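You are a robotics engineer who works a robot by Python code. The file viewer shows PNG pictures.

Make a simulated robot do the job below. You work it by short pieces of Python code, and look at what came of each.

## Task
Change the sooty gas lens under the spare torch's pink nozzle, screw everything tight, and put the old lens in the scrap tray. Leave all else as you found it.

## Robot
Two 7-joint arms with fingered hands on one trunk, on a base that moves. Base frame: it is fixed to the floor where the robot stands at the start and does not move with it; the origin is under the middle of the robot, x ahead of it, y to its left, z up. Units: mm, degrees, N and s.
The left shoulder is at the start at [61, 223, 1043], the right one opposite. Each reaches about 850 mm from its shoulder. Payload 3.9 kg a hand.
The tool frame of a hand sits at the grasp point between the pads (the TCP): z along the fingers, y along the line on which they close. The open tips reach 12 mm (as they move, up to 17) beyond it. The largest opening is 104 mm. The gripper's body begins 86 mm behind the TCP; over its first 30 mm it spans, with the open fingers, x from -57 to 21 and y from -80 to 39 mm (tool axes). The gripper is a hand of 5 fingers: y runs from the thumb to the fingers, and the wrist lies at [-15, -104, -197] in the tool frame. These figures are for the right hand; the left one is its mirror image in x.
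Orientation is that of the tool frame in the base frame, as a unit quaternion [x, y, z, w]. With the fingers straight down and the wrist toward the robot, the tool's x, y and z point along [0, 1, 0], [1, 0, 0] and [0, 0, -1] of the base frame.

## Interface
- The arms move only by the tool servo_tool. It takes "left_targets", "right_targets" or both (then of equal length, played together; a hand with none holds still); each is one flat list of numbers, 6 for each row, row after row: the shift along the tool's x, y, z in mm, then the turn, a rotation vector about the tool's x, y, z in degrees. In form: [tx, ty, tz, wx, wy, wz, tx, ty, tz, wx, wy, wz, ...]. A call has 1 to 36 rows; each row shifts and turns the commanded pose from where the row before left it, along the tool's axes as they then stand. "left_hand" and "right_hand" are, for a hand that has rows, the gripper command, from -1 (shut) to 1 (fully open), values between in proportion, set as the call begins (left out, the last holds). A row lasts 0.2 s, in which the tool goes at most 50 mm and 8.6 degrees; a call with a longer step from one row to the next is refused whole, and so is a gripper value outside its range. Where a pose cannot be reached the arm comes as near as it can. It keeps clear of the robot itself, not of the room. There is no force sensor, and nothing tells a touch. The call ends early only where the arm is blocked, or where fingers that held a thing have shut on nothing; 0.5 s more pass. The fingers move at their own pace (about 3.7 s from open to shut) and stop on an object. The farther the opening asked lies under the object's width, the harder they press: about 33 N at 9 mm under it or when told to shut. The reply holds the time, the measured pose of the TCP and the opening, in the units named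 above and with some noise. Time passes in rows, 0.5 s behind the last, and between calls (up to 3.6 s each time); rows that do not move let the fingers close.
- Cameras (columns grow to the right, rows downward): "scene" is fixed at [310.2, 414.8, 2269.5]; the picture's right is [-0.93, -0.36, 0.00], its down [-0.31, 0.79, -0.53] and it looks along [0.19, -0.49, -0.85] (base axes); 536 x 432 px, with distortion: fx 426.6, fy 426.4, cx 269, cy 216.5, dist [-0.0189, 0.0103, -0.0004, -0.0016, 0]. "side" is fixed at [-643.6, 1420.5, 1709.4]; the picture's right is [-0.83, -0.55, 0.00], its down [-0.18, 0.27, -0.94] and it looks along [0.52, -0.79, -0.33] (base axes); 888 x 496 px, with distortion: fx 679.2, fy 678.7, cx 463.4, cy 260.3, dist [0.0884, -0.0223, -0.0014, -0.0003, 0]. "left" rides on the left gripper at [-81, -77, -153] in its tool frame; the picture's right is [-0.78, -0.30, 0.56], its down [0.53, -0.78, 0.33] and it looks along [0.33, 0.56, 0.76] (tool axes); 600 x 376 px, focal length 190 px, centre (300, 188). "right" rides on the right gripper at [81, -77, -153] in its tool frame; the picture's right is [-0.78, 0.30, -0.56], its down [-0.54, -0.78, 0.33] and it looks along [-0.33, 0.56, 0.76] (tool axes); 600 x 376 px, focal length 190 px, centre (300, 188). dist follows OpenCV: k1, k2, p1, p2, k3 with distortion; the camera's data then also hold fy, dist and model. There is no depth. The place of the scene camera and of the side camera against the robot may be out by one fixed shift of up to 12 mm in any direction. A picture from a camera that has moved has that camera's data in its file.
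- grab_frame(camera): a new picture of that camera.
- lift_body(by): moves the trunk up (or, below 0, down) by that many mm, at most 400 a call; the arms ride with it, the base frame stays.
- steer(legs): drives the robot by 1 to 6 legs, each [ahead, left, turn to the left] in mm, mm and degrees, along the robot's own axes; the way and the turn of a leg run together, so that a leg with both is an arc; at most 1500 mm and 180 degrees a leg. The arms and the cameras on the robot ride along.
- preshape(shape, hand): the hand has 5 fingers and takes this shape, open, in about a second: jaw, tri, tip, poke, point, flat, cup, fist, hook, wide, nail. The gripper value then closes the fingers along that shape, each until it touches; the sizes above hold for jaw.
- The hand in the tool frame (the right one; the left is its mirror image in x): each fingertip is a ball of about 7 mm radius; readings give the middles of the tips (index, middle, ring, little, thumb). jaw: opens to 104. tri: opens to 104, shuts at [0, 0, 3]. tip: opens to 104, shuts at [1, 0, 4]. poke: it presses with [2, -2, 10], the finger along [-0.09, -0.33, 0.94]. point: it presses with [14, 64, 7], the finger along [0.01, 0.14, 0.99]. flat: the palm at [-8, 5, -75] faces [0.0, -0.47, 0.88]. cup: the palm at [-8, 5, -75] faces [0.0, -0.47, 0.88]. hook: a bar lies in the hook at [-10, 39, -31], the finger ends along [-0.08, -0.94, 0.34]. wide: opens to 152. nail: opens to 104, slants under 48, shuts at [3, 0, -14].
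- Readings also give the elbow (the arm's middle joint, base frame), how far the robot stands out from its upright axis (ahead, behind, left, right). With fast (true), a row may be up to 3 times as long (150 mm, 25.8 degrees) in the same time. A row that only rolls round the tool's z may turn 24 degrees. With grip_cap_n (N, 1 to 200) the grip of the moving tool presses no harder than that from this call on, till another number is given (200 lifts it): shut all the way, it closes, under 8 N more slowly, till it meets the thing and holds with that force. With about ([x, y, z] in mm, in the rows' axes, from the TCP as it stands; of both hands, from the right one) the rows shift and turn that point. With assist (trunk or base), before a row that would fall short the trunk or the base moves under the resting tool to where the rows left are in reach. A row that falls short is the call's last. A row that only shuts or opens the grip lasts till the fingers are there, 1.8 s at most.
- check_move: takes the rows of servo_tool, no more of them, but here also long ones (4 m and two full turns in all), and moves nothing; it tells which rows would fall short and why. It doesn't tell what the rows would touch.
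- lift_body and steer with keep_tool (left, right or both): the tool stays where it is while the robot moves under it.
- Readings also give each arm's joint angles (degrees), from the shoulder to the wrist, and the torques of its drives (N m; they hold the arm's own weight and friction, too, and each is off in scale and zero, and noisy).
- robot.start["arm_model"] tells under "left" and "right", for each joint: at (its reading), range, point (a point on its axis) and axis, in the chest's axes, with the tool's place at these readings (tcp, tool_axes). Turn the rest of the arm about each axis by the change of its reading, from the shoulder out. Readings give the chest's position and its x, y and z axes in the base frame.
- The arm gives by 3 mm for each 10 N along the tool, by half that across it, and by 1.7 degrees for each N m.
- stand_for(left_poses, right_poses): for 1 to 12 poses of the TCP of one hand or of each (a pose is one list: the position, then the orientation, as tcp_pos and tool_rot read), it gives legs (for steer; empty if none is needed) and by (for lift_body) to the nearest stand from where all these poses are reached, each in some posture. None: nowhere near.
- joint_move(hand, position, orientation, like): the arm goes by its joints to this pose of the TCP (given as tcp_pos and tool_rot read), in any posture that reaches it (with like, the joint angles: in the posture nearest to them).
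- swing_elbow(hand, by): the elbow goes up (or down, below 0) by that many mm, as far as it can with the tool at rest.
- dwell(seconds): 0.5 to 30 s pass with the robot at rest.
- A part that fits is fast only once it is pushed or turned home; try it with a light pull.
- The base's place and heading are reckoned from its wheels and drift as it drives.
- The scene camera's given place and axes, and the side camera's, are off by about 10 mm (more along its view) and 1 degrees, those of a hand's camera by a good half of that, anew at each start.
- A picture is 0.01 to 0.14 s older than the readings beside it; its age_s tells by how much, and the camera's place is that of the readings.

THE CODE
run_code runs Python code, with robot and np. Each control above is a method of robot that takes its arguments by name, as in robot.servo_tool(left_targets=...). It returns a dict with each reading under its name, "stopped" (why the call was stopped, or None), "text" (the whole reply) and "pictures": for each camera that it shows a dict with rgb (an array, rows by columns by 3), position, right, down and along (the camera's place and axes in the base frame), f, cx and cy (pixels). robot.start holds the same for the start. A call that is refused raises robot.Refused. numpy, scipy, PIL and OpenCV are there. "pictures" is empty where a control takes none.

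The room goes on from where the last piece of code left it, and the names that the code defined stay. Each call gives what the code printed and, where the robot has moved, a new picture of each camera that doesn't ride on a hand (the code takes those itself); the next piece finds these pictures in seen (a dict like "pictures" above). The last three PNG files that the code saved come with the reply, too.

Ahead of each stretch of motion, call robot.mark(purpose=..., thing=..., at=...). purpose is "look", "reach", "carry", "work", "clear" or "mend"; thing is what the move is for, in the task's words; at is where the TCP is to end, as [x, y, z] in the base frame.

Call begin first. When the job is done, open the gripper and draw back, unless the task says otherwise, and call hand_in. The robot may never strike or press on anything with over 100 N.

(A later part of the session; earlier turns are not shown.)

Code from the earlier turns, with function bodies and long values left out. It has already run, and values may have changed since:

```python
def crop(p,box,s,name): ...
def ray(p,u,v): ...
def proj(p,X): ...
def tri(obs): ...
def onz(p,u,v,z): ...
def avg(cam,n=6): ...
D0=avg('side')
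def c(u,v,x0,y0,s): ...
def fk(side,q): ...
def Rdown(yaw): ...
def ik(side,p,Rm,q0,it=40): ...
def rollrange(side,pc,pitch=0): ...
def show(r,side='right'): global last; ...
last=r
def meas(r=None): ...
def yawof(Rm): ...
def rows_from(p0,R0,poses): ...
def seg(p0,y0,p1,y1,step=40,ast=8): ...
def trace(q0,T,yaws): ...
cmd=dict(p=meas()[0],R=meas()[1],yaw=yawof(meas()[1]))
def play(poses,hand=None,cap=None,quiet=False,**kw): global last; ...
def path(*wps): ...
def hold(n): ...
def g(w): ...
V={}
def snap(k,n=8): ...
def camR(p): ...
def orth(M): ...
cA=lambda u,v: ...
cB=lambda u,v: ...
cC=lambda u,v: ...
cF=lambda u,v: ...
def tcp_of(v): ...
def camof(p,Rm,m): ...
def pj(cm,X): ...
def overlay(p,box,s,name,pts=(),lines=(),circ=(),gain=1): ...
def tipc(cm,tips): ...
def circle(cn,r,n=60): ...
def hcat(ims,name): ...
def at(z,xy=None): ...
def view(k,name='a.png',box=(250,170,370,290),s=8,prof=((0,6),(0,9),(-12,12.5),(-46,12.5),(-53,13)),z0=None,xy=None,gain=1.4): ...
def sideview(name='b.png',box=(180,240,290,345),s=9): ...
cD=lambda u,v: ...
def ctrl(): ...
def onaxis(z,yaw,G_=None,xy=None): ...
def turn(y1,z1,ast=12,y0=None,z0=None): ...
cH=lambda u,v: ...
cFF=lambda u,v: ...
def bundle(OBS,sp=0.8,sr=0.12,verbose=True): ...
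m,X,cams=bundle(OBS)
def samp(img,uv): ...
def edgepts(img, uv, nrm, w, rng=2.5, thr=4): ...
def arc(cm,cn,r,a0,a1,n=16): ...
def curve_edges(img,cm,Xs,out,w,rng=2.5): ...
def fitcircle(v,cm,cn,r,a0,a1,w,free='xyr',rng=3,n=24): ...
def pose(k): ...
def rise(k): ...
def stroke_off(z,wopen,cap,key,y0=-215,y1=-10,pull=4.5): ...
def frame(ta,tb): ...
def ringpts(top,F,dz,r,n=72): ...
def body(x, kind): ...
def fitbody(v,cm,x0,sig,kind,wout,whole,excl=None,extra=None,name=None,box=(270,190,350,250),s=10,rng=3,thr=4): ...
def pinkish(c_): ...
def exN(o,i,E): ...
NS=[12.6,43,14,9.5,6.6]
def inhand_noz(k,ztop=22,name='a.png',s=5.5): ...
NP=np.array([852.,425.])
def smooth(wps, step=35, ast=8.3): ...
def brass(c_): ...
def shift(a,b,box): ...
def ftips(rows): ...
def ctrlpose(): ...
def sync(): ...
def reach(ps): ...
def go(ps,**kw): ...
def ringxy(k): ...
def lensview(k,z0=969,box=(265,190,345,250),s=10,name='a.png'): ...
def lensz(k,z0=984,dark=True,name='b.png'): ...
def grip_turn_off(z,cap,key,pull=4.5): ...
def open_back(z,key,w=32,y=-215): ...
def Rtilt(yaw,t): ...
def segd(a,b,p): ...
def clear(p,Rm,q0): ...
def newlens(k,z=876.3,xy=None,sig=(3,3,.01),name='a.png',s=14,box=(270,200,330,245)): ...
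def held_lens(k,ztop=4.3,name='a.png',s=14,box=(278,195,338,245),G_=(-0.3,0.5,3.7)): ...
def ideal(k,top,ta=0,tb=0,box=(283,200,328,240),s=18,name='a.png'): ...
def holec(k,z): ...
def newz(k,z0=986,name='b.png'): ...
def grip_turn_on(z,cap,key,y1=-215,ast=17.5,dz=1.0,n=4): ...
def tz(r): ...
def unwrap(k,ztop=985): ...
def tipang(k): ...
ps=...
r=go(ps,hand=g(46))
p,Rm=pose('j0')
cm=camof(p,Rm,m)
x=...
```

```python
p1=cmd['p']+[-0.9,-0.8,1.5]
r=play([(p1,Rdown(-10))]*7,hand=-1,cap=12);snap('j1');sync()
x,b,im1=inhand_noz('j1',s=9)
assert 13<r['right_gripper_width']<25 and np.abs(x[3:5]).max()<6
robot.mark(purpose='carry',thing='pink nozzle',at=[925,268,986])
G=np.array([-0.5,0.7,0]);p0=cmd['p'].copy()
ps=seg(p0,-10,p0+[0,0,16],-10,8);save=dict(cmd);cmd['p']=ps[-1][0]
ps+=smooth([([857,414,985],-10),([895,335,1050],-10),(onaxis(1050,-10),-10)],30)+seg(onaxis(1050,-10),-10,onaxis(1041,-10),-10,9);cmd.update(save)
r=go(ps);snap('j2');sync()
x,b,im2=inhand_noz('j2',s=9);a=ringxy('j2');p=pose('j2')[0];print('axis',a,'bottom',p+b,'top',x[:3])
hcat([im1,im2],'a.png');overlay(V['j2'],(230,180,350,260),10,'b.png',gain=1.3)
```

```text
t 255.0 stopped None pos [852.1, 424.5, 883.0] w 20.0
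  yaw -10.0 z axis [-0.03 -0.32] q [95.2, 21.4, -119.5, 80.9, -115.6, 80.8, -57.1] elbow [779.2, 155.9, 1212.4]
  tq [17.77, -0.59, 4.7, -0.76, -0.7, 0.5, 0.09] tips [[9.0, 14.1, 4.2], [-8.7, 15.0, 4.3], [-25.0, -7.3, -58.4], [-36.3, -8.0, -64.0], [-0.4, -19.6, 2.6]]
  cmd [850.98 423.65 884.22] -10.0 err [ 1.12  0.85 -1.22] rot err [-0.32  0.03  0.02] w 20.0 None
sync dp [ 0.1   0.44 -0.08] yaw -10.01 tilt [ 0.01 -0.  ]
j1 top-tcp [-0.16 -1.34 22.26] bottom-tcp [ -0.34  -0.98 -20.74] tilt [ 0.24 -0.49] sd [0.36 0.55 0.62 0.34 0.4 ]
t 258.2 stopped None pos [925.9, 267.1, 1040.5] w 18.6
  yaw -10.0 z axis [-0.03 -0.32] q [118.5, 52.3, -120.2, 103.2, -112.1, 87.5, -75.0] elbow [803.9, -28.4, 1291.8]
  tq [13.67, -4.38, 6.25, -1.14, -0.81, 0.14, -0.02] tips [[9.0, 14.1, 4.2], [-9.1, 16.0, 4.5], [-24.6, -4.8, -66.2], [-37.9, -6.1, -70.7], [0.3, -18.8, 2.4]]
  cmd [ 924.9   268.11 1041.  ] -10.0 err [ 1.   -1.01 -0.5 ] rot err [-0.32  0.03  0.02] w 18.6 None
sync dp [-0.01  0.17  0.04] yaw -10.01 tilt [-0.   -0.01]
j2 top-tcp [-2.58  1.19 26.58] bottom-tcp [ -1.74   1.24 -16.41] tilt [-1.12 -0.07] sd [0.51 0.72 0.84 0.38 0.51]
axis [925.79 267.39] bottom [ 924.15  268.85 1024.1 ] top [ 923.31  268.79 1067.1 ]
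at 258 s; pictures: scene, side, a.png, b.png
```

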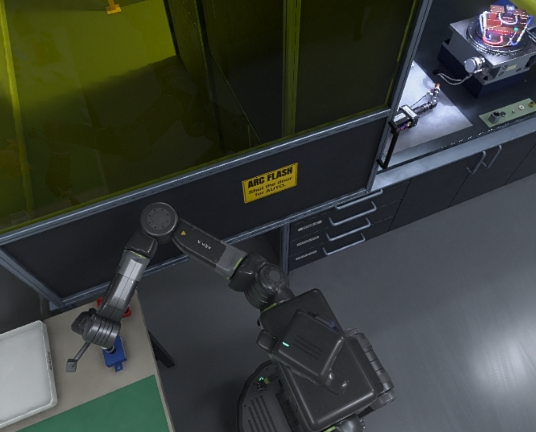

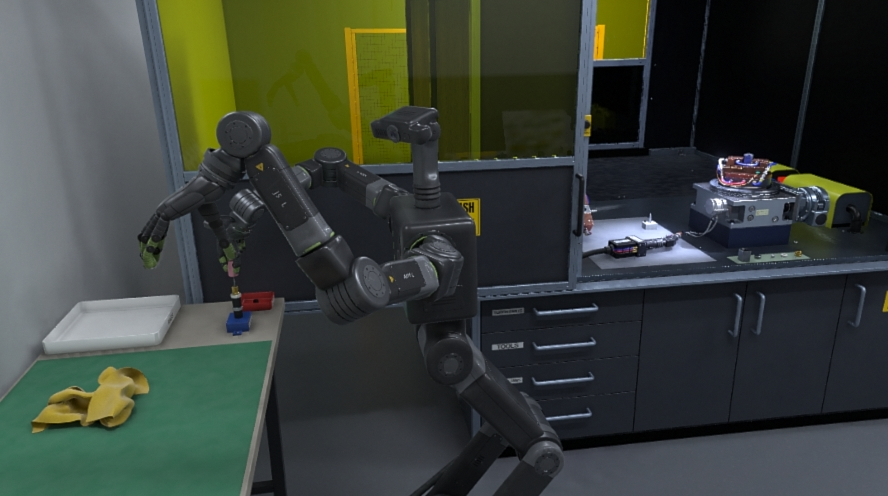

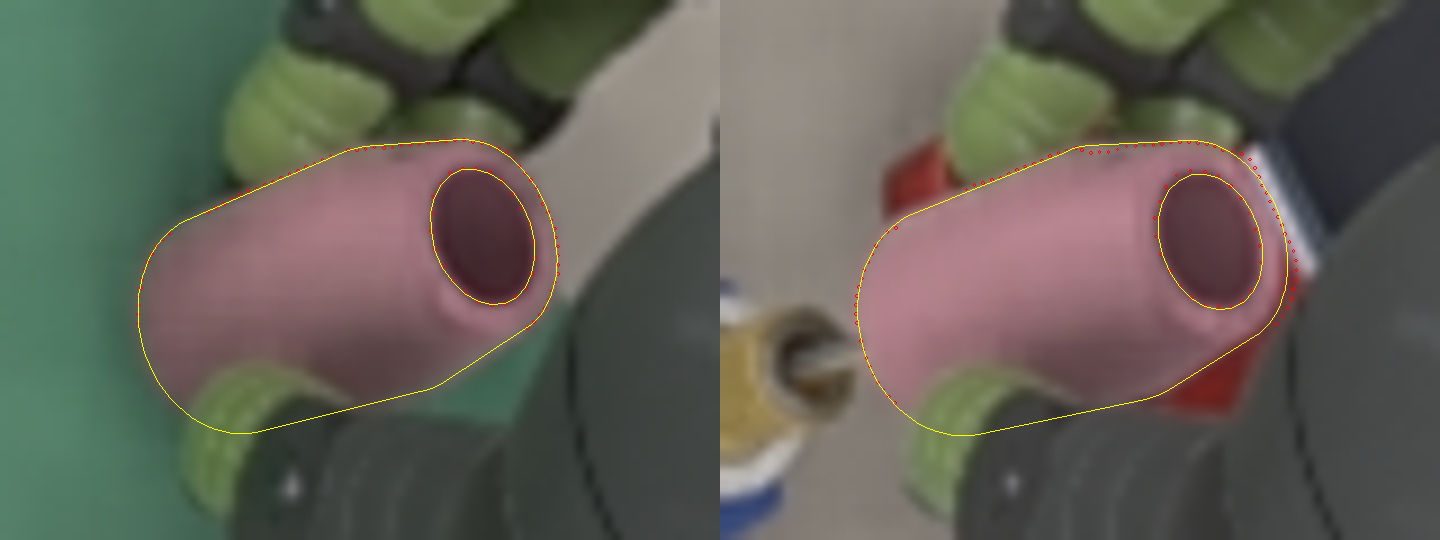

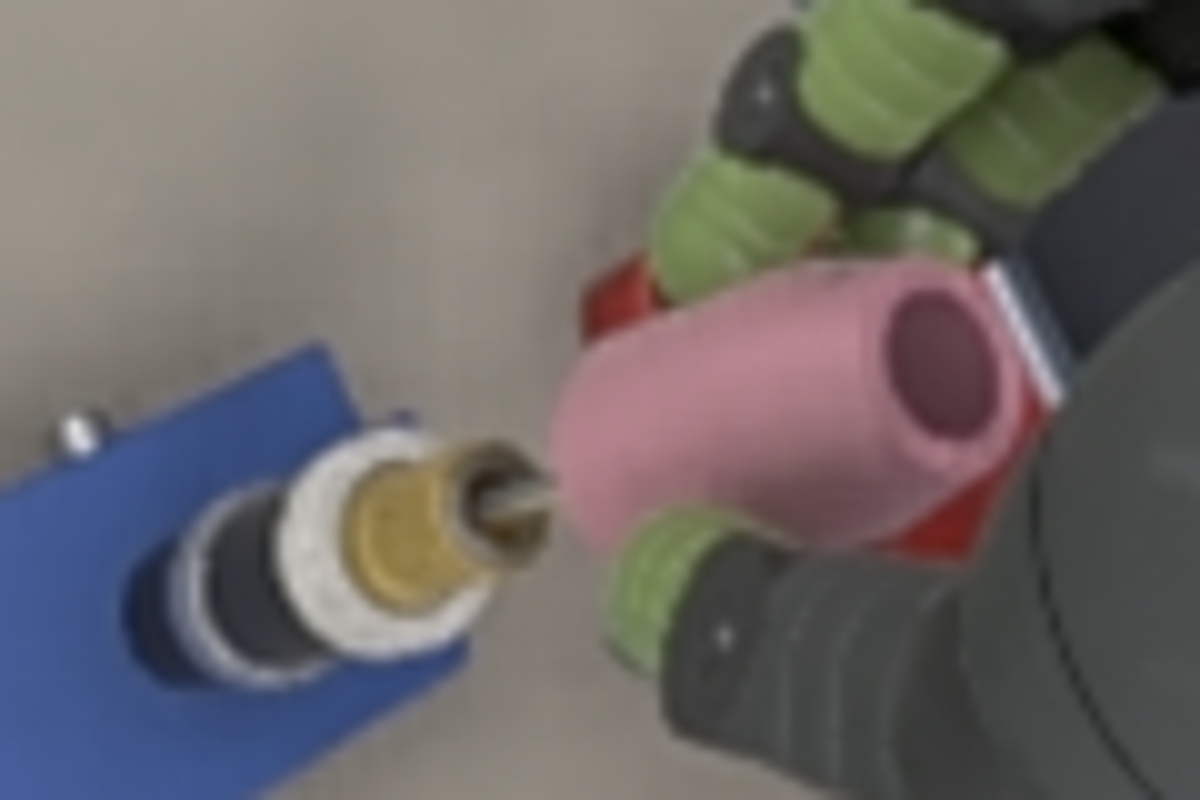

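```python
def noz_on(k,ztop=22.3,name='a.png',s=9):
    p,Rm=pose(k);cm=camof(p,Rm,m);a=ringxy(k)
    ex=lambda o,i,E:exN(o,i,E)|(E[:,0]>326)
    x,sd,im=fitbody(V[k],cm,[p[0],p[1]-1,p[2]+ztop,0,0]+NS,[5,5,.01,8,8,.2,0,0,0,.3],'nozzle',(-1,1.3,-.3),(1,-.8,0),ex,name=name,s=s,box=(260,185,350,255))
    b=x[:3]-43*frame(x[3],x[4])[:,2];print(k,'tcp',p,'top off',x[:2]-a,'bottom off',b[:2]-a,'z bottom',b[2].round(1),'tilt',x[3:5],'R',x[5].round(2));return b[:2]-a,x[:2]-a
o,t=noz_on('j2')
xy=cmd['p'][:2]+[0.2,0.3]
r=go(path((at(1010,xy),-10,8)));snap('j3');sync();o,t=noz_on('j3')
```

```text
j2 tcp [ 925.89  267.6  1040.52] top off [-0.11 -1.77] bottom off [-0.17 -0.59] z bottom 1019.8 tilt [ 0.08 -1.57] R 12.72
t 259.7 stopped None pos [924.7, 268.4, 1008.2] w 18.7
  yaw -10.0 z axis [-0.03 -0.32] q [115.0, 52.1, -121.2, 103.8, -114.9, 85.2, -72.1] elbow [805.4, -23.9, 1279.8]
  tq [14.47, -3.49, 6.11, -0.73, -0.72, 0.29, 0.1] tips [[9.1, 13.0, 5.0], [-9.1, 16.0, 4.5], [-25.2, -3.8, -65.3], [-37.9, -6.1, -70.7], [-1.2, -19.5, 2.4]]
  cmd [ 925.09  268.58 1010.  ] -10.0 err [-0.39 -0.18 -1.8 ] rot err [-0.32  0.03  0.02] w 18.7 None
sync dp [0.03 0.27 0.18] yaw -10.01 tilt [0. 0.]
j3 tcp [ 924.53  268.23 1008.49] top off [-1.25 -1.99] bottom off [-1.22 -0.93] z bottom 987.8 tilt [-0.04 -1.42] R 12.83
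at 260 s; pictures: scene, side, a.png
```

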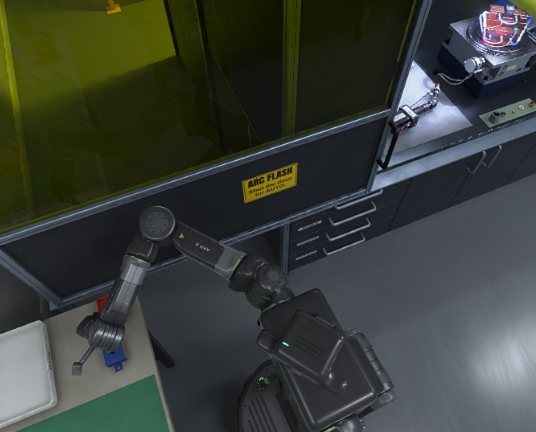

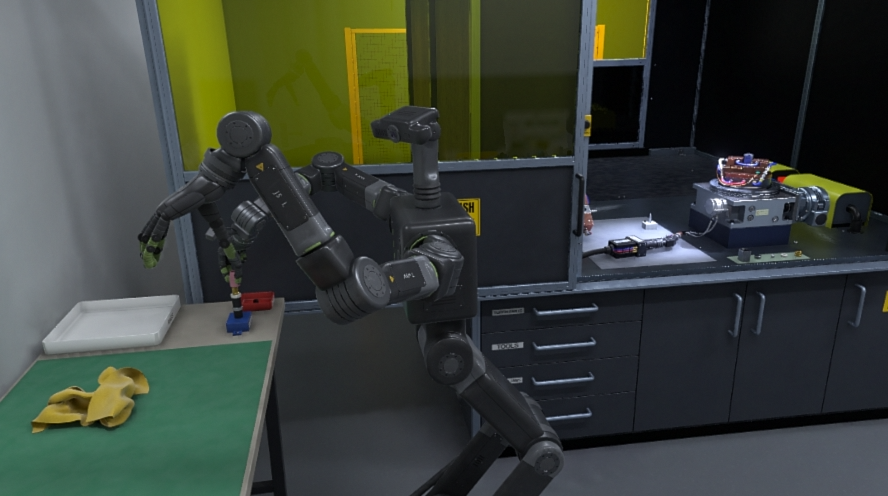

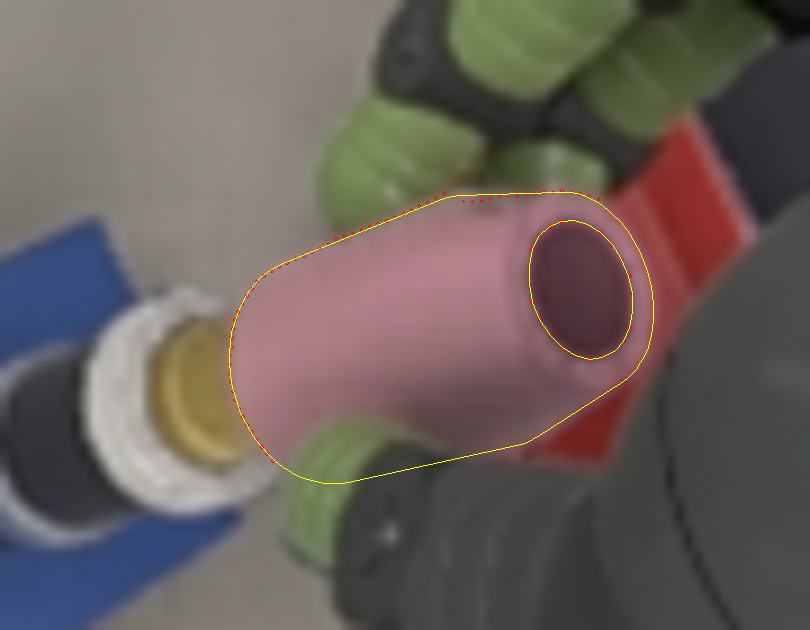

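```python
xy=cmd['p'][:2]+[1.0,0.8]
r=go(path((at(1009,xy),-10,3),(at(993.5,xy),-10,3.2)));snap('j4');sync();o,t=noz_on('j4',name='b.png')
assert np.abs(o).max()<1.6 and pose('j4')[0][2]<995.5
xy=cmd['p'][:2]-0.7*o
r=go(path((at(986.5,xy),-10,2)));snap('j5');sync();o,t=noz_on('j5');rise('j5')
```

```text
t 261.2 stopped None pos [926.8, 269.1, 992.6] w 18.1
  yaw -10.0 z axis [-0.03 -0.32] q [113.0, 51.8, -121.7, 103.3, -116.4, 83.8, -71.0] elbow [810.0, -21.2, 1271.8]
  tq [14.12, -3.3, 5.6, -0.66, -0.85, 0.2, 0.09] tips [[8.8, 14.0, 4.1], [-8.9, 15.0, 3.9], [-25.2, -3.8, -65.3], [-37.9, -6.1, -70.7], [-0.2, -19.3, 3.4]]
  cmd [926.11 269.65 993.5 ] -10.0 err [ 0.69 -0.55 -0.9 ] rot err [-0.32  0.03  0.02] w 18.1 None
sync dp [-0.07  0.03 -0.42] yaw -10.0 tilt [-0.    0.01]
j4 tcp [926.48 268.92 992.22] top off [0.57 0.22] bottom off [-0.07 -0.11] z bottom 971.5 tilt [0.85 0.44] R 12.88
t 262.5 stopped None pos [926.2, 270.4, 987.4] w 18.7
  yaw -10.1 z axis [ 0.15 -0.18] q [112.2, 51.6, -121.8, 103.1, -116.9, 83.4, -70.4] elbow [810.9, -15.9, 1272.1]
  tq [12.79, -4.73, 5.64, -0.8, -0.51, -0.16, 0.1] tips [[9.2, 12.8, 4.1], [-8.9, 15.0, 3.9], [-25.2, -3.8, -65.3], [-37.9, -6.1, -70.7], [-0.2, -19.3, 3.4]]
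  cmd [926.09 269.76 986.5 ] -10.0 err [0.11 0.64 0.9 ] rot err [-0.18 -0.15 -0.14] w 18.7 None
sync dp [-0.03 -0.2   0.58] yaw -10.0 tilt [0. 0.]
j5 tcp [926.95 269.91 987.01] top off [ 0.43 -0.3 ] bottom off [ 0.56 -0.47] z bottom 966.3 tilt [-0.18  0.22] R 12.77
j5 ring (array([925.9 , 268.21, 953.76,  13.  ]), 24, 0.18) hole r 6.93 (40, 0.09) top z 1009.82 lateral [0.12 0.08]
at 263 s; pictures: scene, side, b.png, a.png
```

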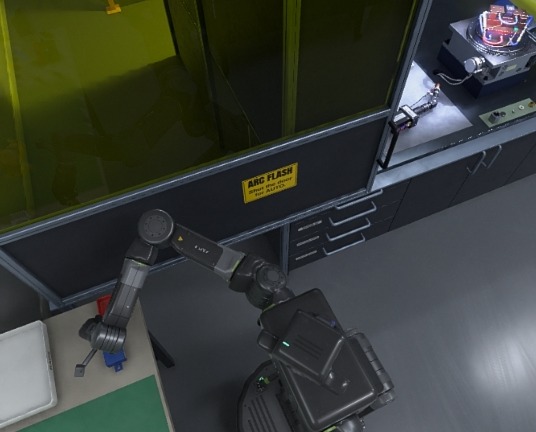

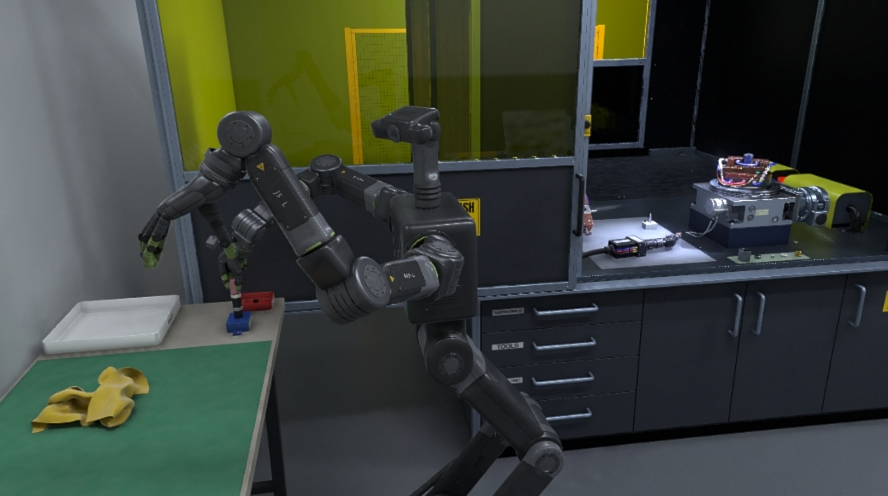

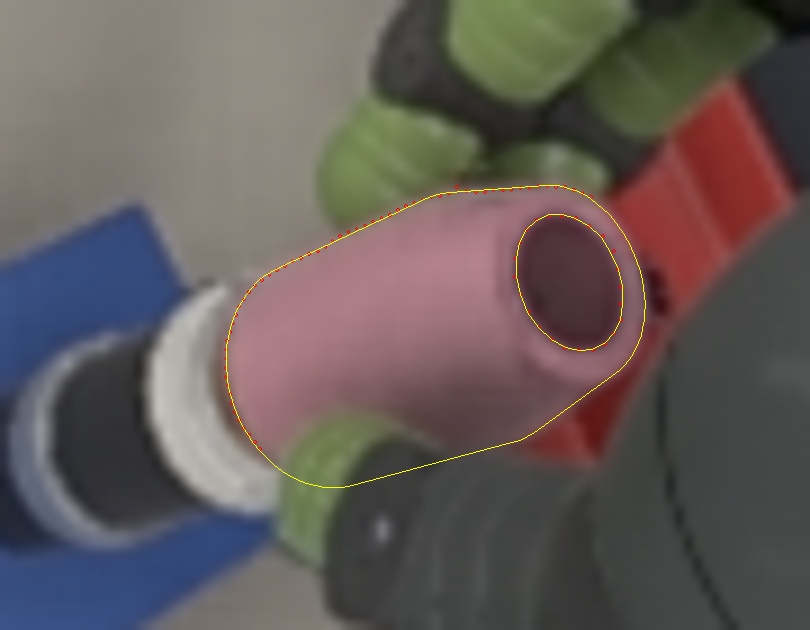

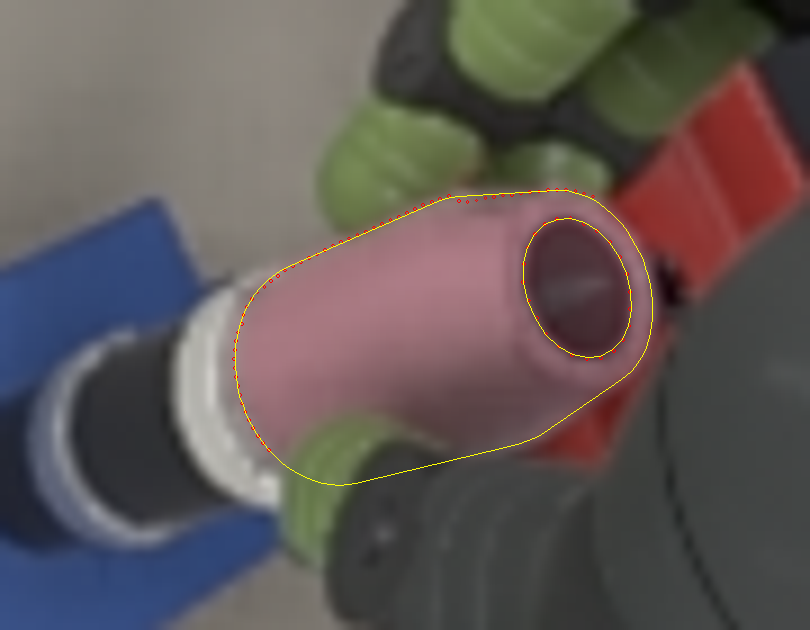

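```python
G=np.array([-1.7,-0.4,0])
robot.mark(purpose='work',thing='pink nozzle',at=[925,267,985])
r=go(turn(-40,985.7,7.5)+turn(-215,984.8,17.5,y0=-40,z0=985.7));snap('k1');sync();rise('k1');print('tz',tz(r))
overlay(V['k1'],(250,170,370,290),7,'a.png',gain=1.3)
```

```text
t 266.1 stopped None pos [923.9, 266.2, 986.8] w 17.8
  yaw 144.9 z axis [ 0.15 -0.05] q [100.7, 50.6, -112.8, 58.9, -39.6, 84.2, 81.0] elbow [816.0, 1.0, 1229.9]
  tq [14.56, -1.67, 4.73, -0.56, 0.27, -0.56, -0.12] tips [[9.2, 12.8, 4.1], [-9.3, 15.6, 3.0], [-25.2, -3.8, -65.3], [-37.9, -6.1, -70.7], [0.1, -17.2, 2.3]]
  cmd [924.2  266.34 984.8 ] -215.0 err [-0.3  -0.14  2.  ] rot err [-0.05 -0.15 -0.08] w 17.8 None
sync dp [-0.22 -0.62 -0.92] yaw -215.0 tilt [0. 0.]
k1 ring (array([924.77, 267.4 , 953.76,  13.  ]), 22, 0.13) hole r 6.61 (36, 0.11) top z 1009.08 lateral [-0.02 -0.  ]
tz -0.04
at 266 s; pictures: scene, side, a.png
```

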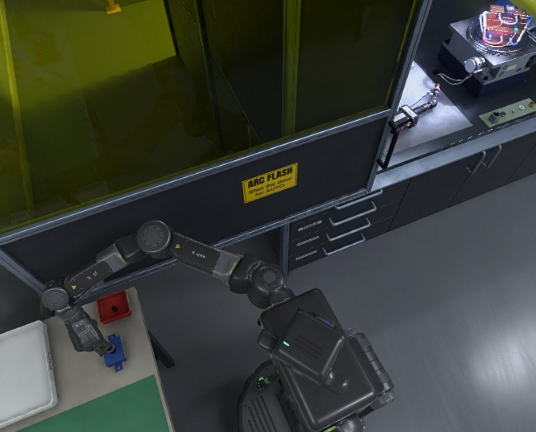

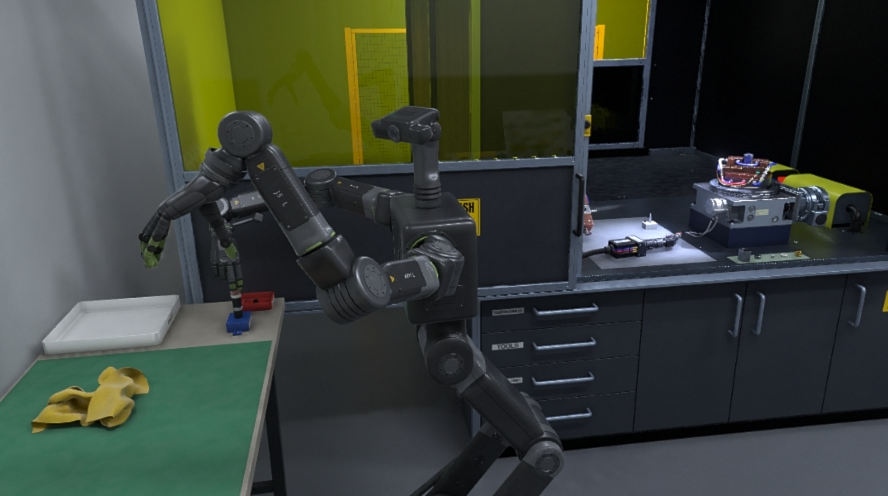

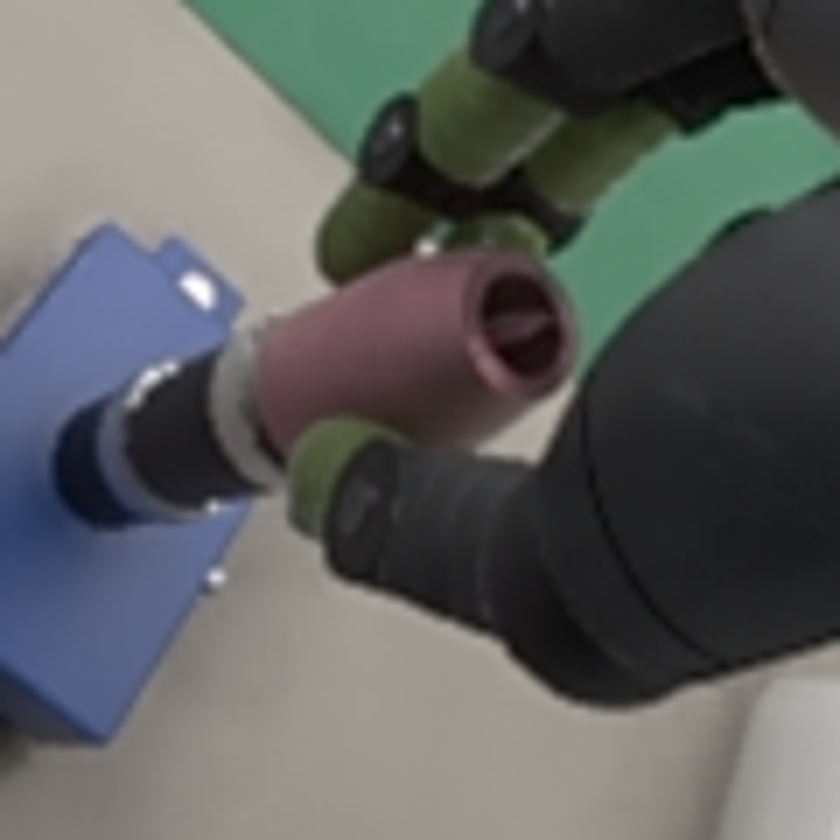

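```python
G=np.array([-0.6,0.6,0]);prev=1009.08
for i,z in((2,987),(3,986),(4,985.5),(5,985)):
    open_back(z,'k%do'%(i-1),w=42,y=-10)
    grip_turn_on(z,15,'k%d'%i,dz=1.3,n=3);zz=rise('k%d'%i);print('   tz',tz(last));tipang('k%d0'%i);tipang('k%d'%i)
    if last['stopped'] or prev-zz<0.35:break
    prev=zz
overlay(V['k%d'%i],(250,170,370,290),7,'a.png',gain=1.3)
```

```text
cmd [925.65 266.66 987.  ] -215.0 err [-0.45 -1.06 -0.1 ] rot err [ 0.05 -0.1  -0.07] w 41.9 None
  cmd [925.01 268.2  987.  ] -10.0 err [-0.31 -0.9   0.8 ] rot err [ 0.03  0.32 -0.07] w 41.9 None
  cmd [925.01 268.2  987.  ] -10.0 err [-0.01 -0.9   0.3 ] rot err [ 0.03  0.32 -0.07] w 18.5 None
t 276.5 stopped None pos [926.6, 266.9, 986.8] w 17.7
  yaw 145.1 z axis [-0.15  0.05] q [101.6, 49.9, -114.8, 58.0, -37.9, 84.3, 80.1] elbow [815.3, -0.9, 1236.0]
  tq [15.57, -1.34, 4.97, -0.85, 0.4, -0.13, -0.03] tips [[10.2, 14.8, 3.9], [-9.8, 15.2, 3.8], [-25.4, -4.6, -65.9], [-37.7, -5.1, -69.7], [1.3, -16.9, 3.1]]
  cmd [925.65 266.66 985.7 ] -215.0 err [0.95 0.24 1.1 ] rot err [0.05 0.15 0.13] w 17.7 None
sync dp [-0.13  0.28  0.34] yaw -214.97 tilt [0. 0.]
k2 ring (array([925.48, 266.72, 953.76,  13.  ]), 22, 0.12) hole r 6.6 (33, 0.1) top z 1007.87 lateral [-0.08 -0.01]
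   tz -0.03
k20 yaw -10 axis [-0.13  0.28] ang [ 54.58 119.95 -88.69] mean 28.6 rad [17.82 18.37 18.69] x [10.2 -9.3  0.3]
k2 yaw 145 axis [0.43 0.44] ang [ 55.78 124.72 -87.13] mean 31.1 rad [17.37 17.96 17.36] x [10.2 -9.8  1.3]
  cmd [925.65 266.66 986.  ] -215.0 err [-0.15 -0.16  0.2 ] rot err [-0.11  0.2   0.4 ] w 41.9 None
  cmd [925.01 268.2  986.  ] -10.0 err [-1.21  0.7  -0.4 ] rot err [-0.1  -0.24  0.59] w 41.9 None
  cmd [925.01 268.2  986.  ] -10.0 err [ 0.09 -0.3  -0.7 ] rot err [-0.01 -0.16  0.18] w 17.3 None
t 286.1 stopped None pos [926.8, 266.9, 983.6] w 16.7
  yaw 145.0 z axis [-0.35 -0.31] q [101.5, 49.6, -115.6, 57.8, -37.5, 84.0, 79.9] elbow [816.3, 4.6, 1236.0]
  tq [16.22, -1.76, 5.39, -2.34, 0.34, -0.1, 0.0] tips [[8.0, 13.7, 3.4], [-8.8, 14.4, 3.8], [-24.5, -4.4, -65.7], [-37.3, -6.4, -71.8], [-0.2, -18.5, 2.4]]
  cmd [925.65 266.66 984.7 ] -215.0 err [ 1.15  0.24 -1.1 ] rot err [-0.31  0.35  0.03] w 16.7 None
sync dp [-0.23  0.17 -0.08] yaw -214.92 tilt [0. 0.]
k3 ring (array([925.82, 267.35, 953.76,  13.  ]), 22, 0.13) hole r 6.51 (31, 0.12) top z 1007.02 lateral [-0.07 -0.01]
   tz 0.0
k30 yaw -10 axis [-0.31  0.29] ang [ 58.21 121.02 -89.65] mean 29.9 rad [15.78 16.47 18.79] x [ 8.  -8.8 -0.2]
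k3 yaw 145 axis [-0.05 -0.03] ang [ 59.62 121.23 -90.47] mean 30.1 rad [15.92 16.88 18.47] x [ 8.  -8.8 -0.2]
  cmd [925.65 266.66 985.5 ] -214.9 err [ 0.05 -1.36  0.5 ] rot err [-0.31  0.1   0.1 ] w 42.9 None
  cmd [925.01 268.2  985.5 ] -10.0 err [-0.11 -0.7   0.6 ] rot err [-0.01 -0.16  0.34] w 42.9 None
  cmd [925.01 268.2  985.5 ] -10.0 err [ 0.29 -0.5   0.5 ] rot err [0.   0.   0.02] w 17.8 None
t 295.6 stopped None pos [926.0, 265.8, 985.6] w 18.1
  yaw 144.9 z axis [-0.26 -0.  ] q [101.5, 49.8, -115.4, 57.9, -37.6, 84.0, 79.8] elbow [814.9, -1.5, 1238.5]
  tq [16.0, -1.1, 4.47, -1.28, 0.38, 0.17, 0.07] tips [[9.5, 14.7, 4.3], [-9.4, 14.8, 3.9], [-25.4, -4.2, -66.2], [-37.3, -5.4, -70.9], [-0.8, -16.5, 2.8]]
  cmd [925.65 266.66 984.2 ] -215.0 err [ 0.35 -0.86  1.4 ] rot err [-0.    0.26 -0.08] w 18.1 None
sync dp [0.44 0.15 0.78] yaw -214.96 tilt [0. 0.]
k4 ring (array([925.18, 267.4 , 953.76,  13.  ]), 23, 0.17) hole r 6.54 (35, 0.1) top z 1006.9 lateral [0. 0.]
   tz 0.03
k40 yaw -10 axis [0.26 0.4 ] ang [ 57.12 123.84 -91.1 ] mean 30.0 rad [17.03 17.34 18.5 ] x [ 9.5 -9.4 -0.1]
k4 yaw 145 axis [-0.5   1.38] ang [ 53.09 123.54 -90.95] mean 28.6 rad [16.66 16.1  17.88] x [ 9.5 -9.4 -0.8]
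at 296 s; pictures: scene, side, a.png
```

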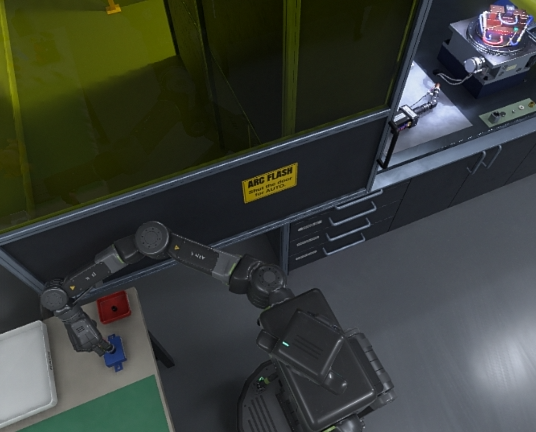

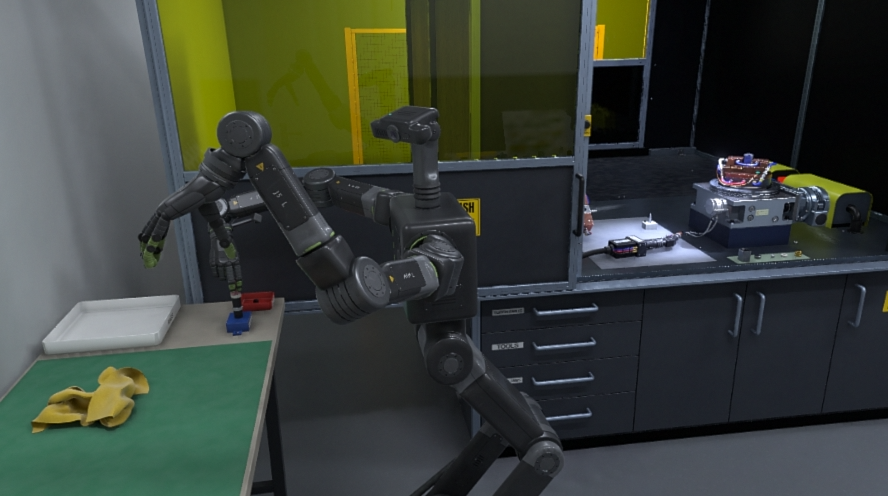

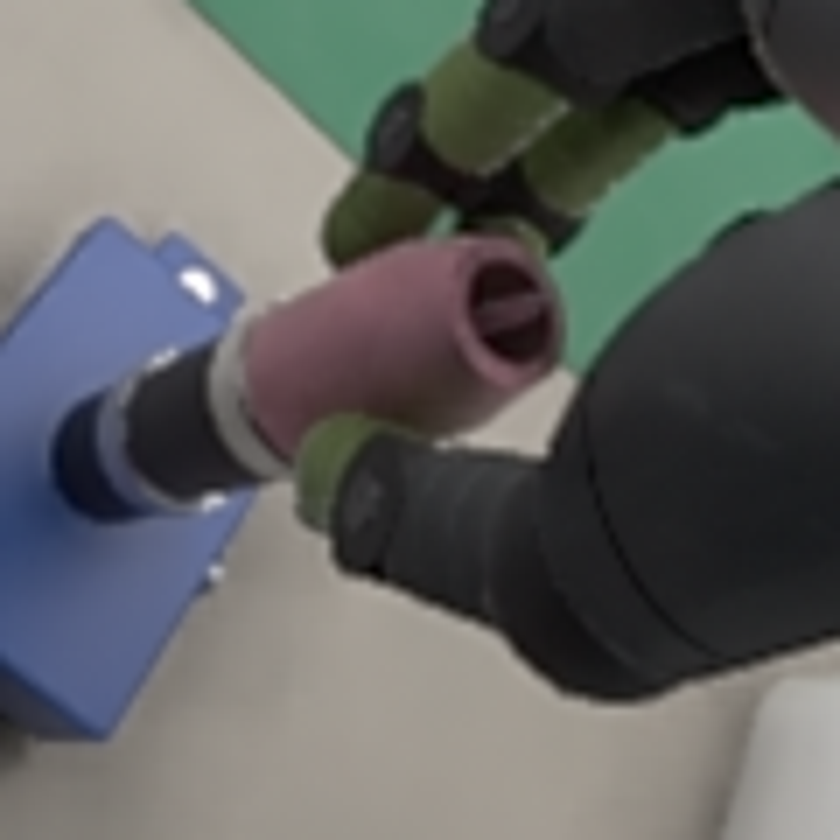

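```python
open_back(985,'k4o',w=42,y=-10)
for k in('k1o','k2o','k3o','k4o'):rise(k)
grip_turn_on(985,15,'k5',dz=1.3,n=3);rise('k5');print('   tz',tz(last));tipang('k50');tipang('k5')
open_back(984.5,'k5o',w=42,y=-10);rise('k5o')
r=play([(onaxis(984.5,-10),Rdown(-10))]*7,hand=-1,cap=28,quiet=True);snap('l0',4);a0=tipang('l0')[0].mean();print('tz',tz(r))
ks=['l0']
for y in(-55,-75,-95,-115,-135,-155,-175,-195,-215):
    r=go(turn(y,984.3,9),quiet=True);k='l%d'%-y;snap(k,4);ks.append(k);an,rad=tipang(k);print('   tz',tz(r),r['right_joint torques'][4:])
    if r['stopped'] or an.mean()<a0-8 or an[2]<-103 or an[2]>-70 or tz(r)>0.25:break
hcat([overlay(V[k],(275,185,345,250),5,'a.png',gain=1.3) for k in ks[-5:]],'a.png');sync()
```

```text
cmd [925.65 266.66 985.  ] -215.0 err [ 0.55 -1.16 -1.7 ] rot err [ 0.    0.   -0.01] w 42.7 None
  cmd [925.01 268.2  985.  ] -10.0 err [-0.71 -0.5  -0.5 ] rot err [-0.24  0.1   0.18] w 42.7 None
k1o ring (array([925.42, 267.05, 953.76,  13.  ]), 24, 0.16) hole r 6.78 (40, 0.09) top z 1009.27 lateral [0.09 0.06]
k2o ring (array([925.91, 268.75, 953.76,  13.  ]), 24, 0.14) hole r 6.81 (40, 0.08) top z 1008.65 lateral [-0.05 -0.03]
k3o ring (array([925.95, 267.81, 953.76,  13.  ]), 24, 0.14) hole r 6.71 (40, 0.1) top z 1007.87 lateral [0.05 0.03]
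k4o ring (array([926.43, 268.14, 953.76,  13.  ]), 24, 0.16) hole r 6.72 (40, 0.13) top z 1006.81 lateral [-0.03 -0.02]
  cmd [925.01 268.2  985.  ] -10.0 err [-0.91  0.1  -0.4 ] rot err [-0.16  0.01  0.02] w 18.3 None
t 305.2 stopped None pos [925.5, 266.3, 984.4] w 17.1
  yaw 144.8 z axis [-0.46  0.15] q [101.7, 50.0, -115.6, 58.2, -37.2, 83.8, 79.9] elbow [816.2, -0.7, 1234.8]
  tq [16.14, -1.09, 4.62, -0.47, 0.59, 0.65, 0.03] tips [[8.6, 15.4, 3.8], [-9.1, 15.3, 3.8], [-24.8, -3.5, -65.5], [-36.5, -4.6, -71.0], [-0.2, -16.5, 2.5]]
  cmd [925.65 266.66 983.7 ] -215.0 err [-0.15 -0.36  0.7 ] rot err [ 0.15  0.46 -0.23] w 17.1 None
sync dp [ 0.25 -0.33 -0.98] yaw -214.94 tilt [0. 0.]
k5 ring (array([924.55, 267.84, 953.76,  13.  ]), 22, 0.16) hole r 6.49 (37, 0.11) top z 1005.91 lateral [-0.14 -0.02]
   tz -0.11
k50 yaw -10 axis [0.33 1.61] ang [ 56.48 123.51 -93.01] mean 29.0 rad [16.42 16.18 17.73] x [ 9.4 -8.6 -0.6]
k5 yaw 145 axis [-0.53  1.06] ang [ 57.52 121.03 -88.92] mean 29.9 rad [17.   16.62 17.56] x [ 8.6 -9.1 -0.2]
  cmd [925.65 266.66 984.5 ] -214.9 err [-0.75  0.24  1.1 ] rot err [-0.05 -0.15 -0.13] w 39.8 None
  cmd [925.01 268.2  984.5 ] -10.0 err [-1.21  1.5  -1.1 ] rot err [ 0.07 -0.09  0.18] w 42.6 None
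k5o ring (array([925.7 , 269.45, 953.76,  13.  ]), 24, 0.14) hole r 6.58 (40, 0.16) top z 1005.78 lateral [-0.12 -0.08]
  cmd [925.01 268.2  984.5 ] -10.0 err [2.29 0.7  0.1 ] rot err [ 0.15 -0.18  0.02] w 15.8 None
l0 yaw -10 axis [-0.11  0.37] ang [ 59.07 121.64 -85.3 ] mean 31.8 rad [15.78 16.95 18.43] x [ 8.  -9.   1.4]
tz 0.08
  cmd [925.65 268.34 984.3 ] -55.0 err [1.75 0.46 0.3 ] rot err [-0.07 -0.14 -0.09] w 15.4 None
l55 yaw -55 axis [0.07 0.23] ang [ 59.19 117.42 -88.87] mean 29.2 rad [16.85 17.31 16.64] x [ 8.7 -7.9  0.4]
   tz 0.06 [-0.12, 0.54, 0.05]
  cmd [925.92 268.23 984.3 ] -75.0 err [1.58 0.57 0.4 ] rot err [-0.01  0.11 -0.07] w 14.5 None
l75 yaw -75 axis [0.19 0.17] ang [ 59.64 117.66 -89.26] mean 29.3 rad [16.84 17.42 16.57] x [ 8.7 -7.9  0.4]
   tz 0.1 [-0.12, 0.59, 0.1]
  cmd [926.15 268.05 984.3 ] -95.0 err [ 1.05 -0.15  1.3 ] rot err [-0.47 -0.21 -0.04] w 14.5 None
l95 yaw -95 axis [-1.06  1.02] ang [ 54.49 110.59 -88.5 ] mean 25.5 rad [16.8  16.32 17.63] x [ 8.7 -6.8 -0.6]
   tz 0.22 [0.16, 0.71, 0.17]
  cmd [926.3  267.79 984.3 ] -115.0 err [ 2.7  -0.79 -0.2 ] rot err [-0.22  0.05  0.18] w 14.8 None
l115 yaw -115 axis [-3.11  1.63] ang [ 39.82 122.38 -88.31] mean 24.6 rad [16.03 16.78 17.44] x [  9.2 -12.1  -2.6]
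   tz 0.23 [1.01, 0.74, 0.06]
  cmd [926.35 267.5  984.3 ] -135.0 err [ 2.75 -2.   -0.2 ] rot err [0.04 0.11 0.59] w 14.7 None
l135 yaw -134 axis [-3.65  1.47] ang [ 35.88 120.52 -90.16] mean 22.1 rad [16.6  16.64 17.47] x [  9.8 -12.1  -3.7]
   tz 0.3 [1.28, 0.93, 0.13]
sync dp [0.45 0.35 0.68] yaw -135.09 tilt [-0.   -0.01]
at 318 s; pictures: scene, side, a.png
```

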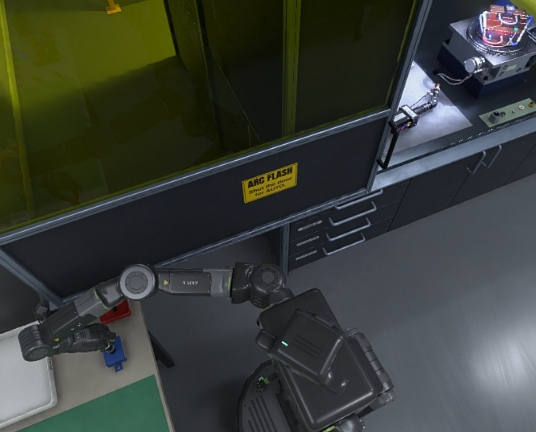

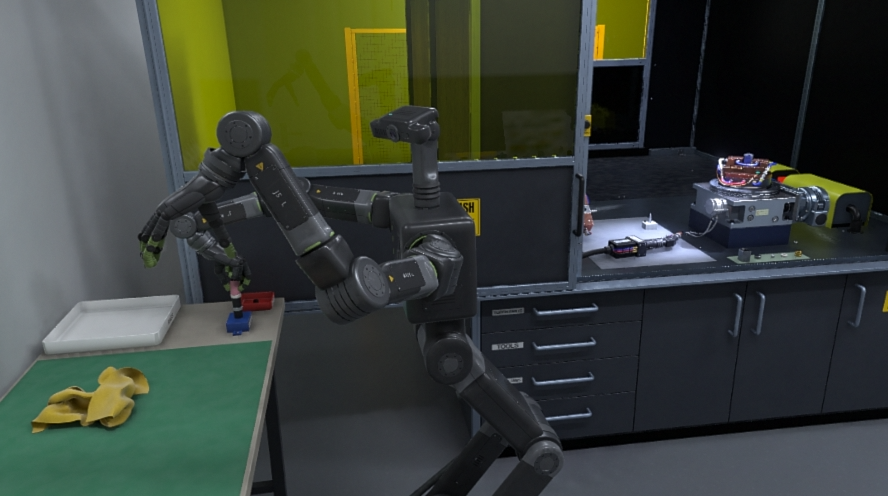

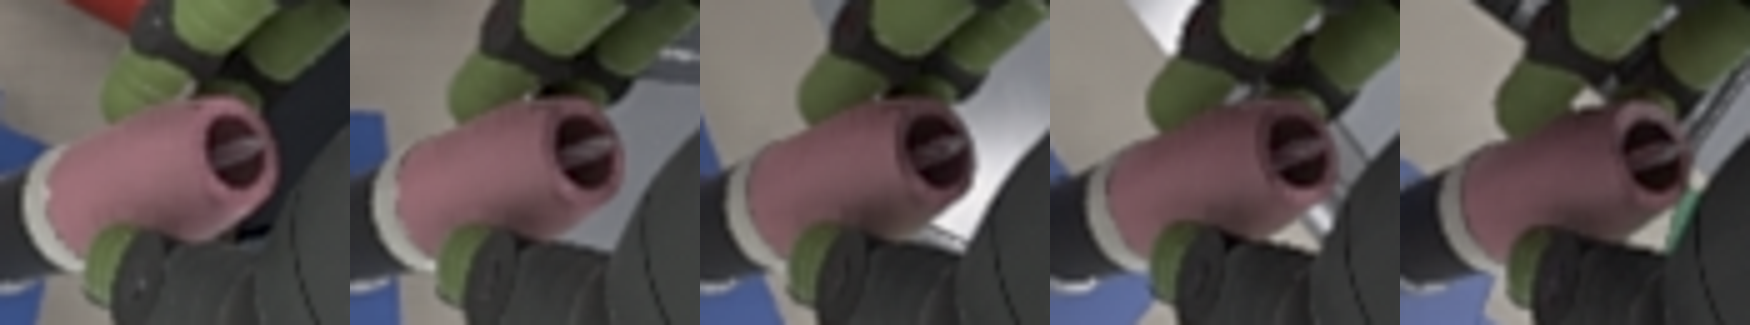

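```python
for k in ks:rise(k)
robot.mark(purpose='work',thing='pink nozzle',at=[927,266,984])
G=np.array([-1.2,0.8,0])
for y in(-155,-175):
    r=go(turn(y,984.3,7),quiet=True,cap=33);k='l%d'%-y;snap(k,4);ks.append(k);an,rad=tipang(k);print('   tz',tz(r),r['right_joint torques'][4:]);rise(k)
    if r['stopped'] or an[0]<15 or an[2]<-105 or an[2]>-65 or tz(r)>0.45:break
hcat([overlay(V[k],(275,185,345,250),7,'a.png',gain=1.3) for k in ks[-3:]],'a.png');sync()
```

```text
l0 ring (array([927.21, 268.09, 953.76,  13.  ]), 24, 0.17) hole r 6.6 (40, 0.11) top z 1005.93 lateral [-0.01 -0.01]
l55 ring (array([927.26, 267.81, 953.76,  13.  ]), 24, 0.14) hole r 6.51 (40, 0.09) top z 1005.63 lateral [ 0.03 -0.01]
l75 ring (array([927.53, 267.87, 953.76,  13.  ]), 24, 0.13) hole r 6.42 (37, 0.11) top z 1005.38 lateral [ 0.07 -0.04]
l95 ring (array([925.59, 266.77, 953.76,  13.  ]), 24, 0.19) hole r 7.69 (39, 0.62) top z 1006.83 lateral [-0.62  0.79]
l115 ring (array([925.48, 266.84, 953.76,  13.  ]), 23, 0.15) hole r 6.51 (39, 0.12) top z 1005.45 lateral [ 0.13 -0.4 ]
l135 ring (array([925.97, 266.94, 953.76,  13.  ]), 22, 0.13) hole r 6.44 (39, 0.14) top z 1005.43 lateral [-0.   -0.14]
  cmd [926.73 266.75 984.3 ] -155.0 err [-0.43 -1.45 -0.1 ] rot err [-0.39  0.25  0.58] w 12.7 None
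l155 yaw -154 axis [-1.64  0.03] ang [  45.31  100.27 -108.49] mean 12.4 rad [16.7  16.03 15.95] x [10.1 -4.5 -6.7]
   tz 0.23 [0.0, 0.61, 0.27]
l155 ring (array([925.86, 266.77, 953.76,  13.  ]), 21, 0.14) hole r 6.42 (38, 0.1) top z 1005.18 lateral [-0.02 -0.04]
sync dp [ 0.16 -0.04  0.65] yaw -155.0 tilt [-0.02  0.04]
at 319 s; pictures: scene, side, a.png
```

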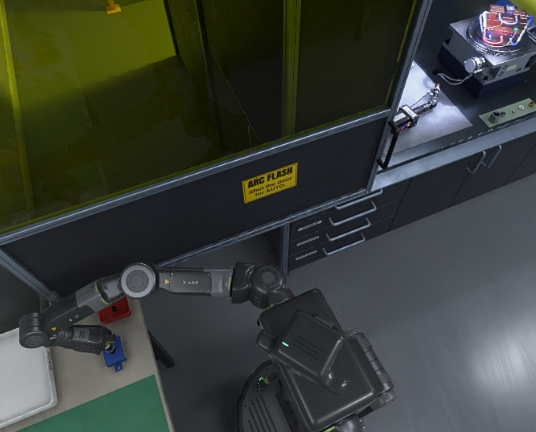

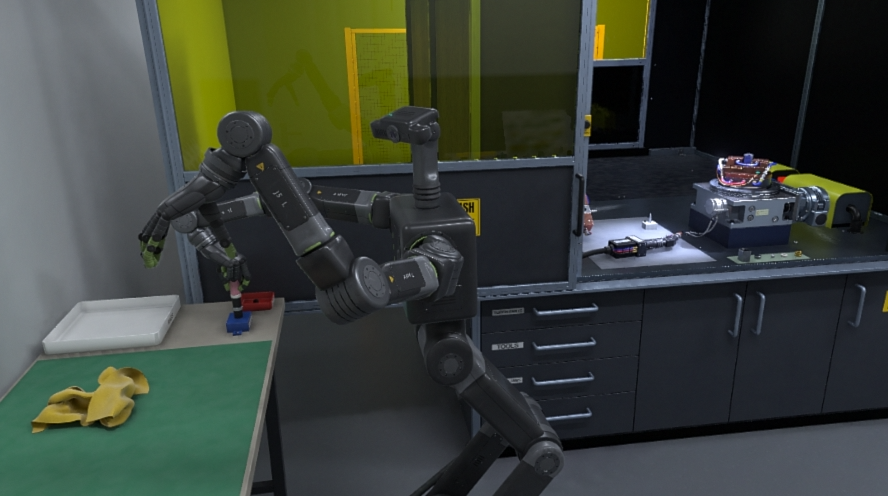

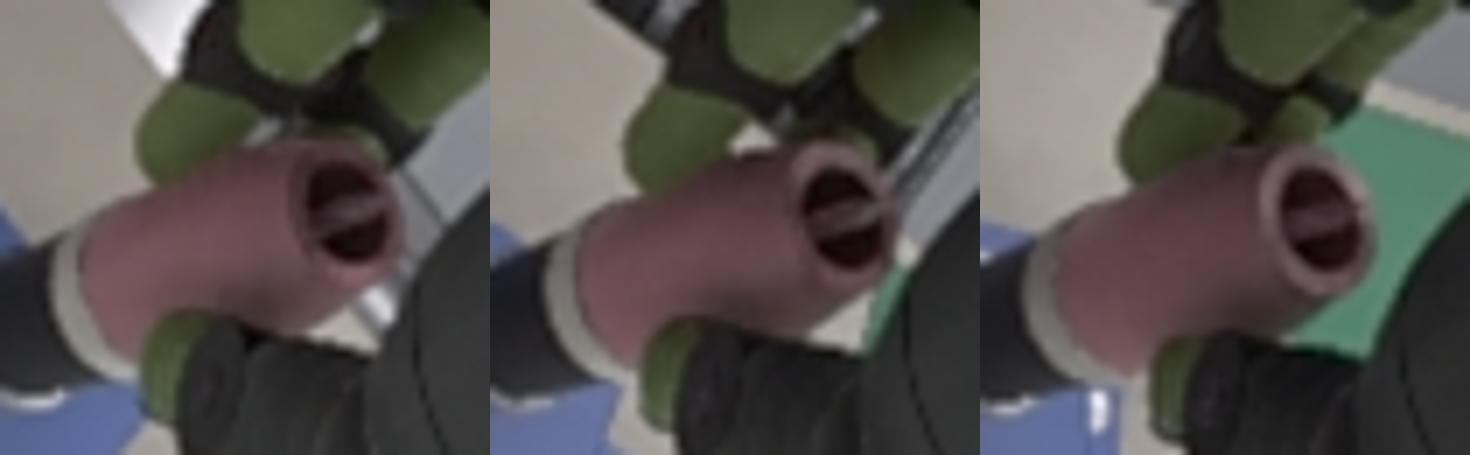

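```python
robot.mark(purpose='clear',thing='pink nozzle',at=[790,300,1150])
r=play(hold(6),hand=g(50));snap('m0');sync();rise('m0')
overlay(V['m0'],(250,170,370,290),7,'a.png',gain=1.3)
assert r['right_gripper_width']>38
p0=cmd['p'].copy()
ps=smooth([(p0+[0,0,50],-155),([890,265,1095],-125),([790,300,1150],-60)],30);print(reach(ps))
r=go(ps,hand=1,cap=200);snap('m1')
crop(V['m1'],(0,0,600,376),2.5,'b.png')
S2=avg('scene');D2=avg('side')
hcat([crop(D0,(170,260,300,360),6,'c.png'),crop(D2,(170,260,300,360),6,'c.png')],'c.png')
```

```text
t 321.2 stopped None pos [926.9, 267.1, 984.3] w 50.5
  yaw -154.7 z axis [-0.22 -0.13] q [97.8, 29.6, -119.9, 35.5, -50.1, 114.2, 24.2] elbow [800.4, 112.8, 1226.4]
  tq [18.2, -0.92, 2.61, -1.87, 0.29, 0.75, 0.09] tips [[9.1, 31.7, 4.4], [-7.4, 32.0, 3.9], [-25.3, -7.3, -55.0], [-35.5, -9.1, -62.1], [0.1, -33.5, 3.2]]
  cmd [926.9  266.71 984.95] -155.0 err [ 0.    0.39 -0.65] rot err [-0.17  0.2   0.33] w 50.5 None
sync dp [-0.22 -0.23  0.32] yaw -155.0 tilt [-0.03  0.03]
m0 ring (array([925.48, 267.78, 953.76,  13.  ]), 22, 0.24) hole r 6.39 (40, 0.09) top z 1005.24 lateral [-0.11 -0.29]
every row is in reach
t 324.7 stopped None pos [789.8, 298.3, 1149.9] w 103.6
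  yaw -60.0 z axis [ 0.2 -0.3] q [138.5, 22.6, -132.2, 93.6, -63.2, 106.6, -27.1] elbow [723.7, 84.7, 1421.8]
  tq [14.06, -1.52, 3.98, -3.36, -0.31, 0.76, 0.09] tips [[9.1, 57.4, 3.0], [-8.3, 58.9, 3.9], [-25.3, -7.3, -55.0], [-35.5, -9.1, -62.1], [0.1, -58.7, 1.5]]
  cmd [ 790.  300. 1150.] -60.0 err [-0.2 -1.7 -0.1] rot err [-0.3  -0.2   0.02] w 103.6 None
at 325 s; pictures: scene, side, a.png, b.png, c.png
```

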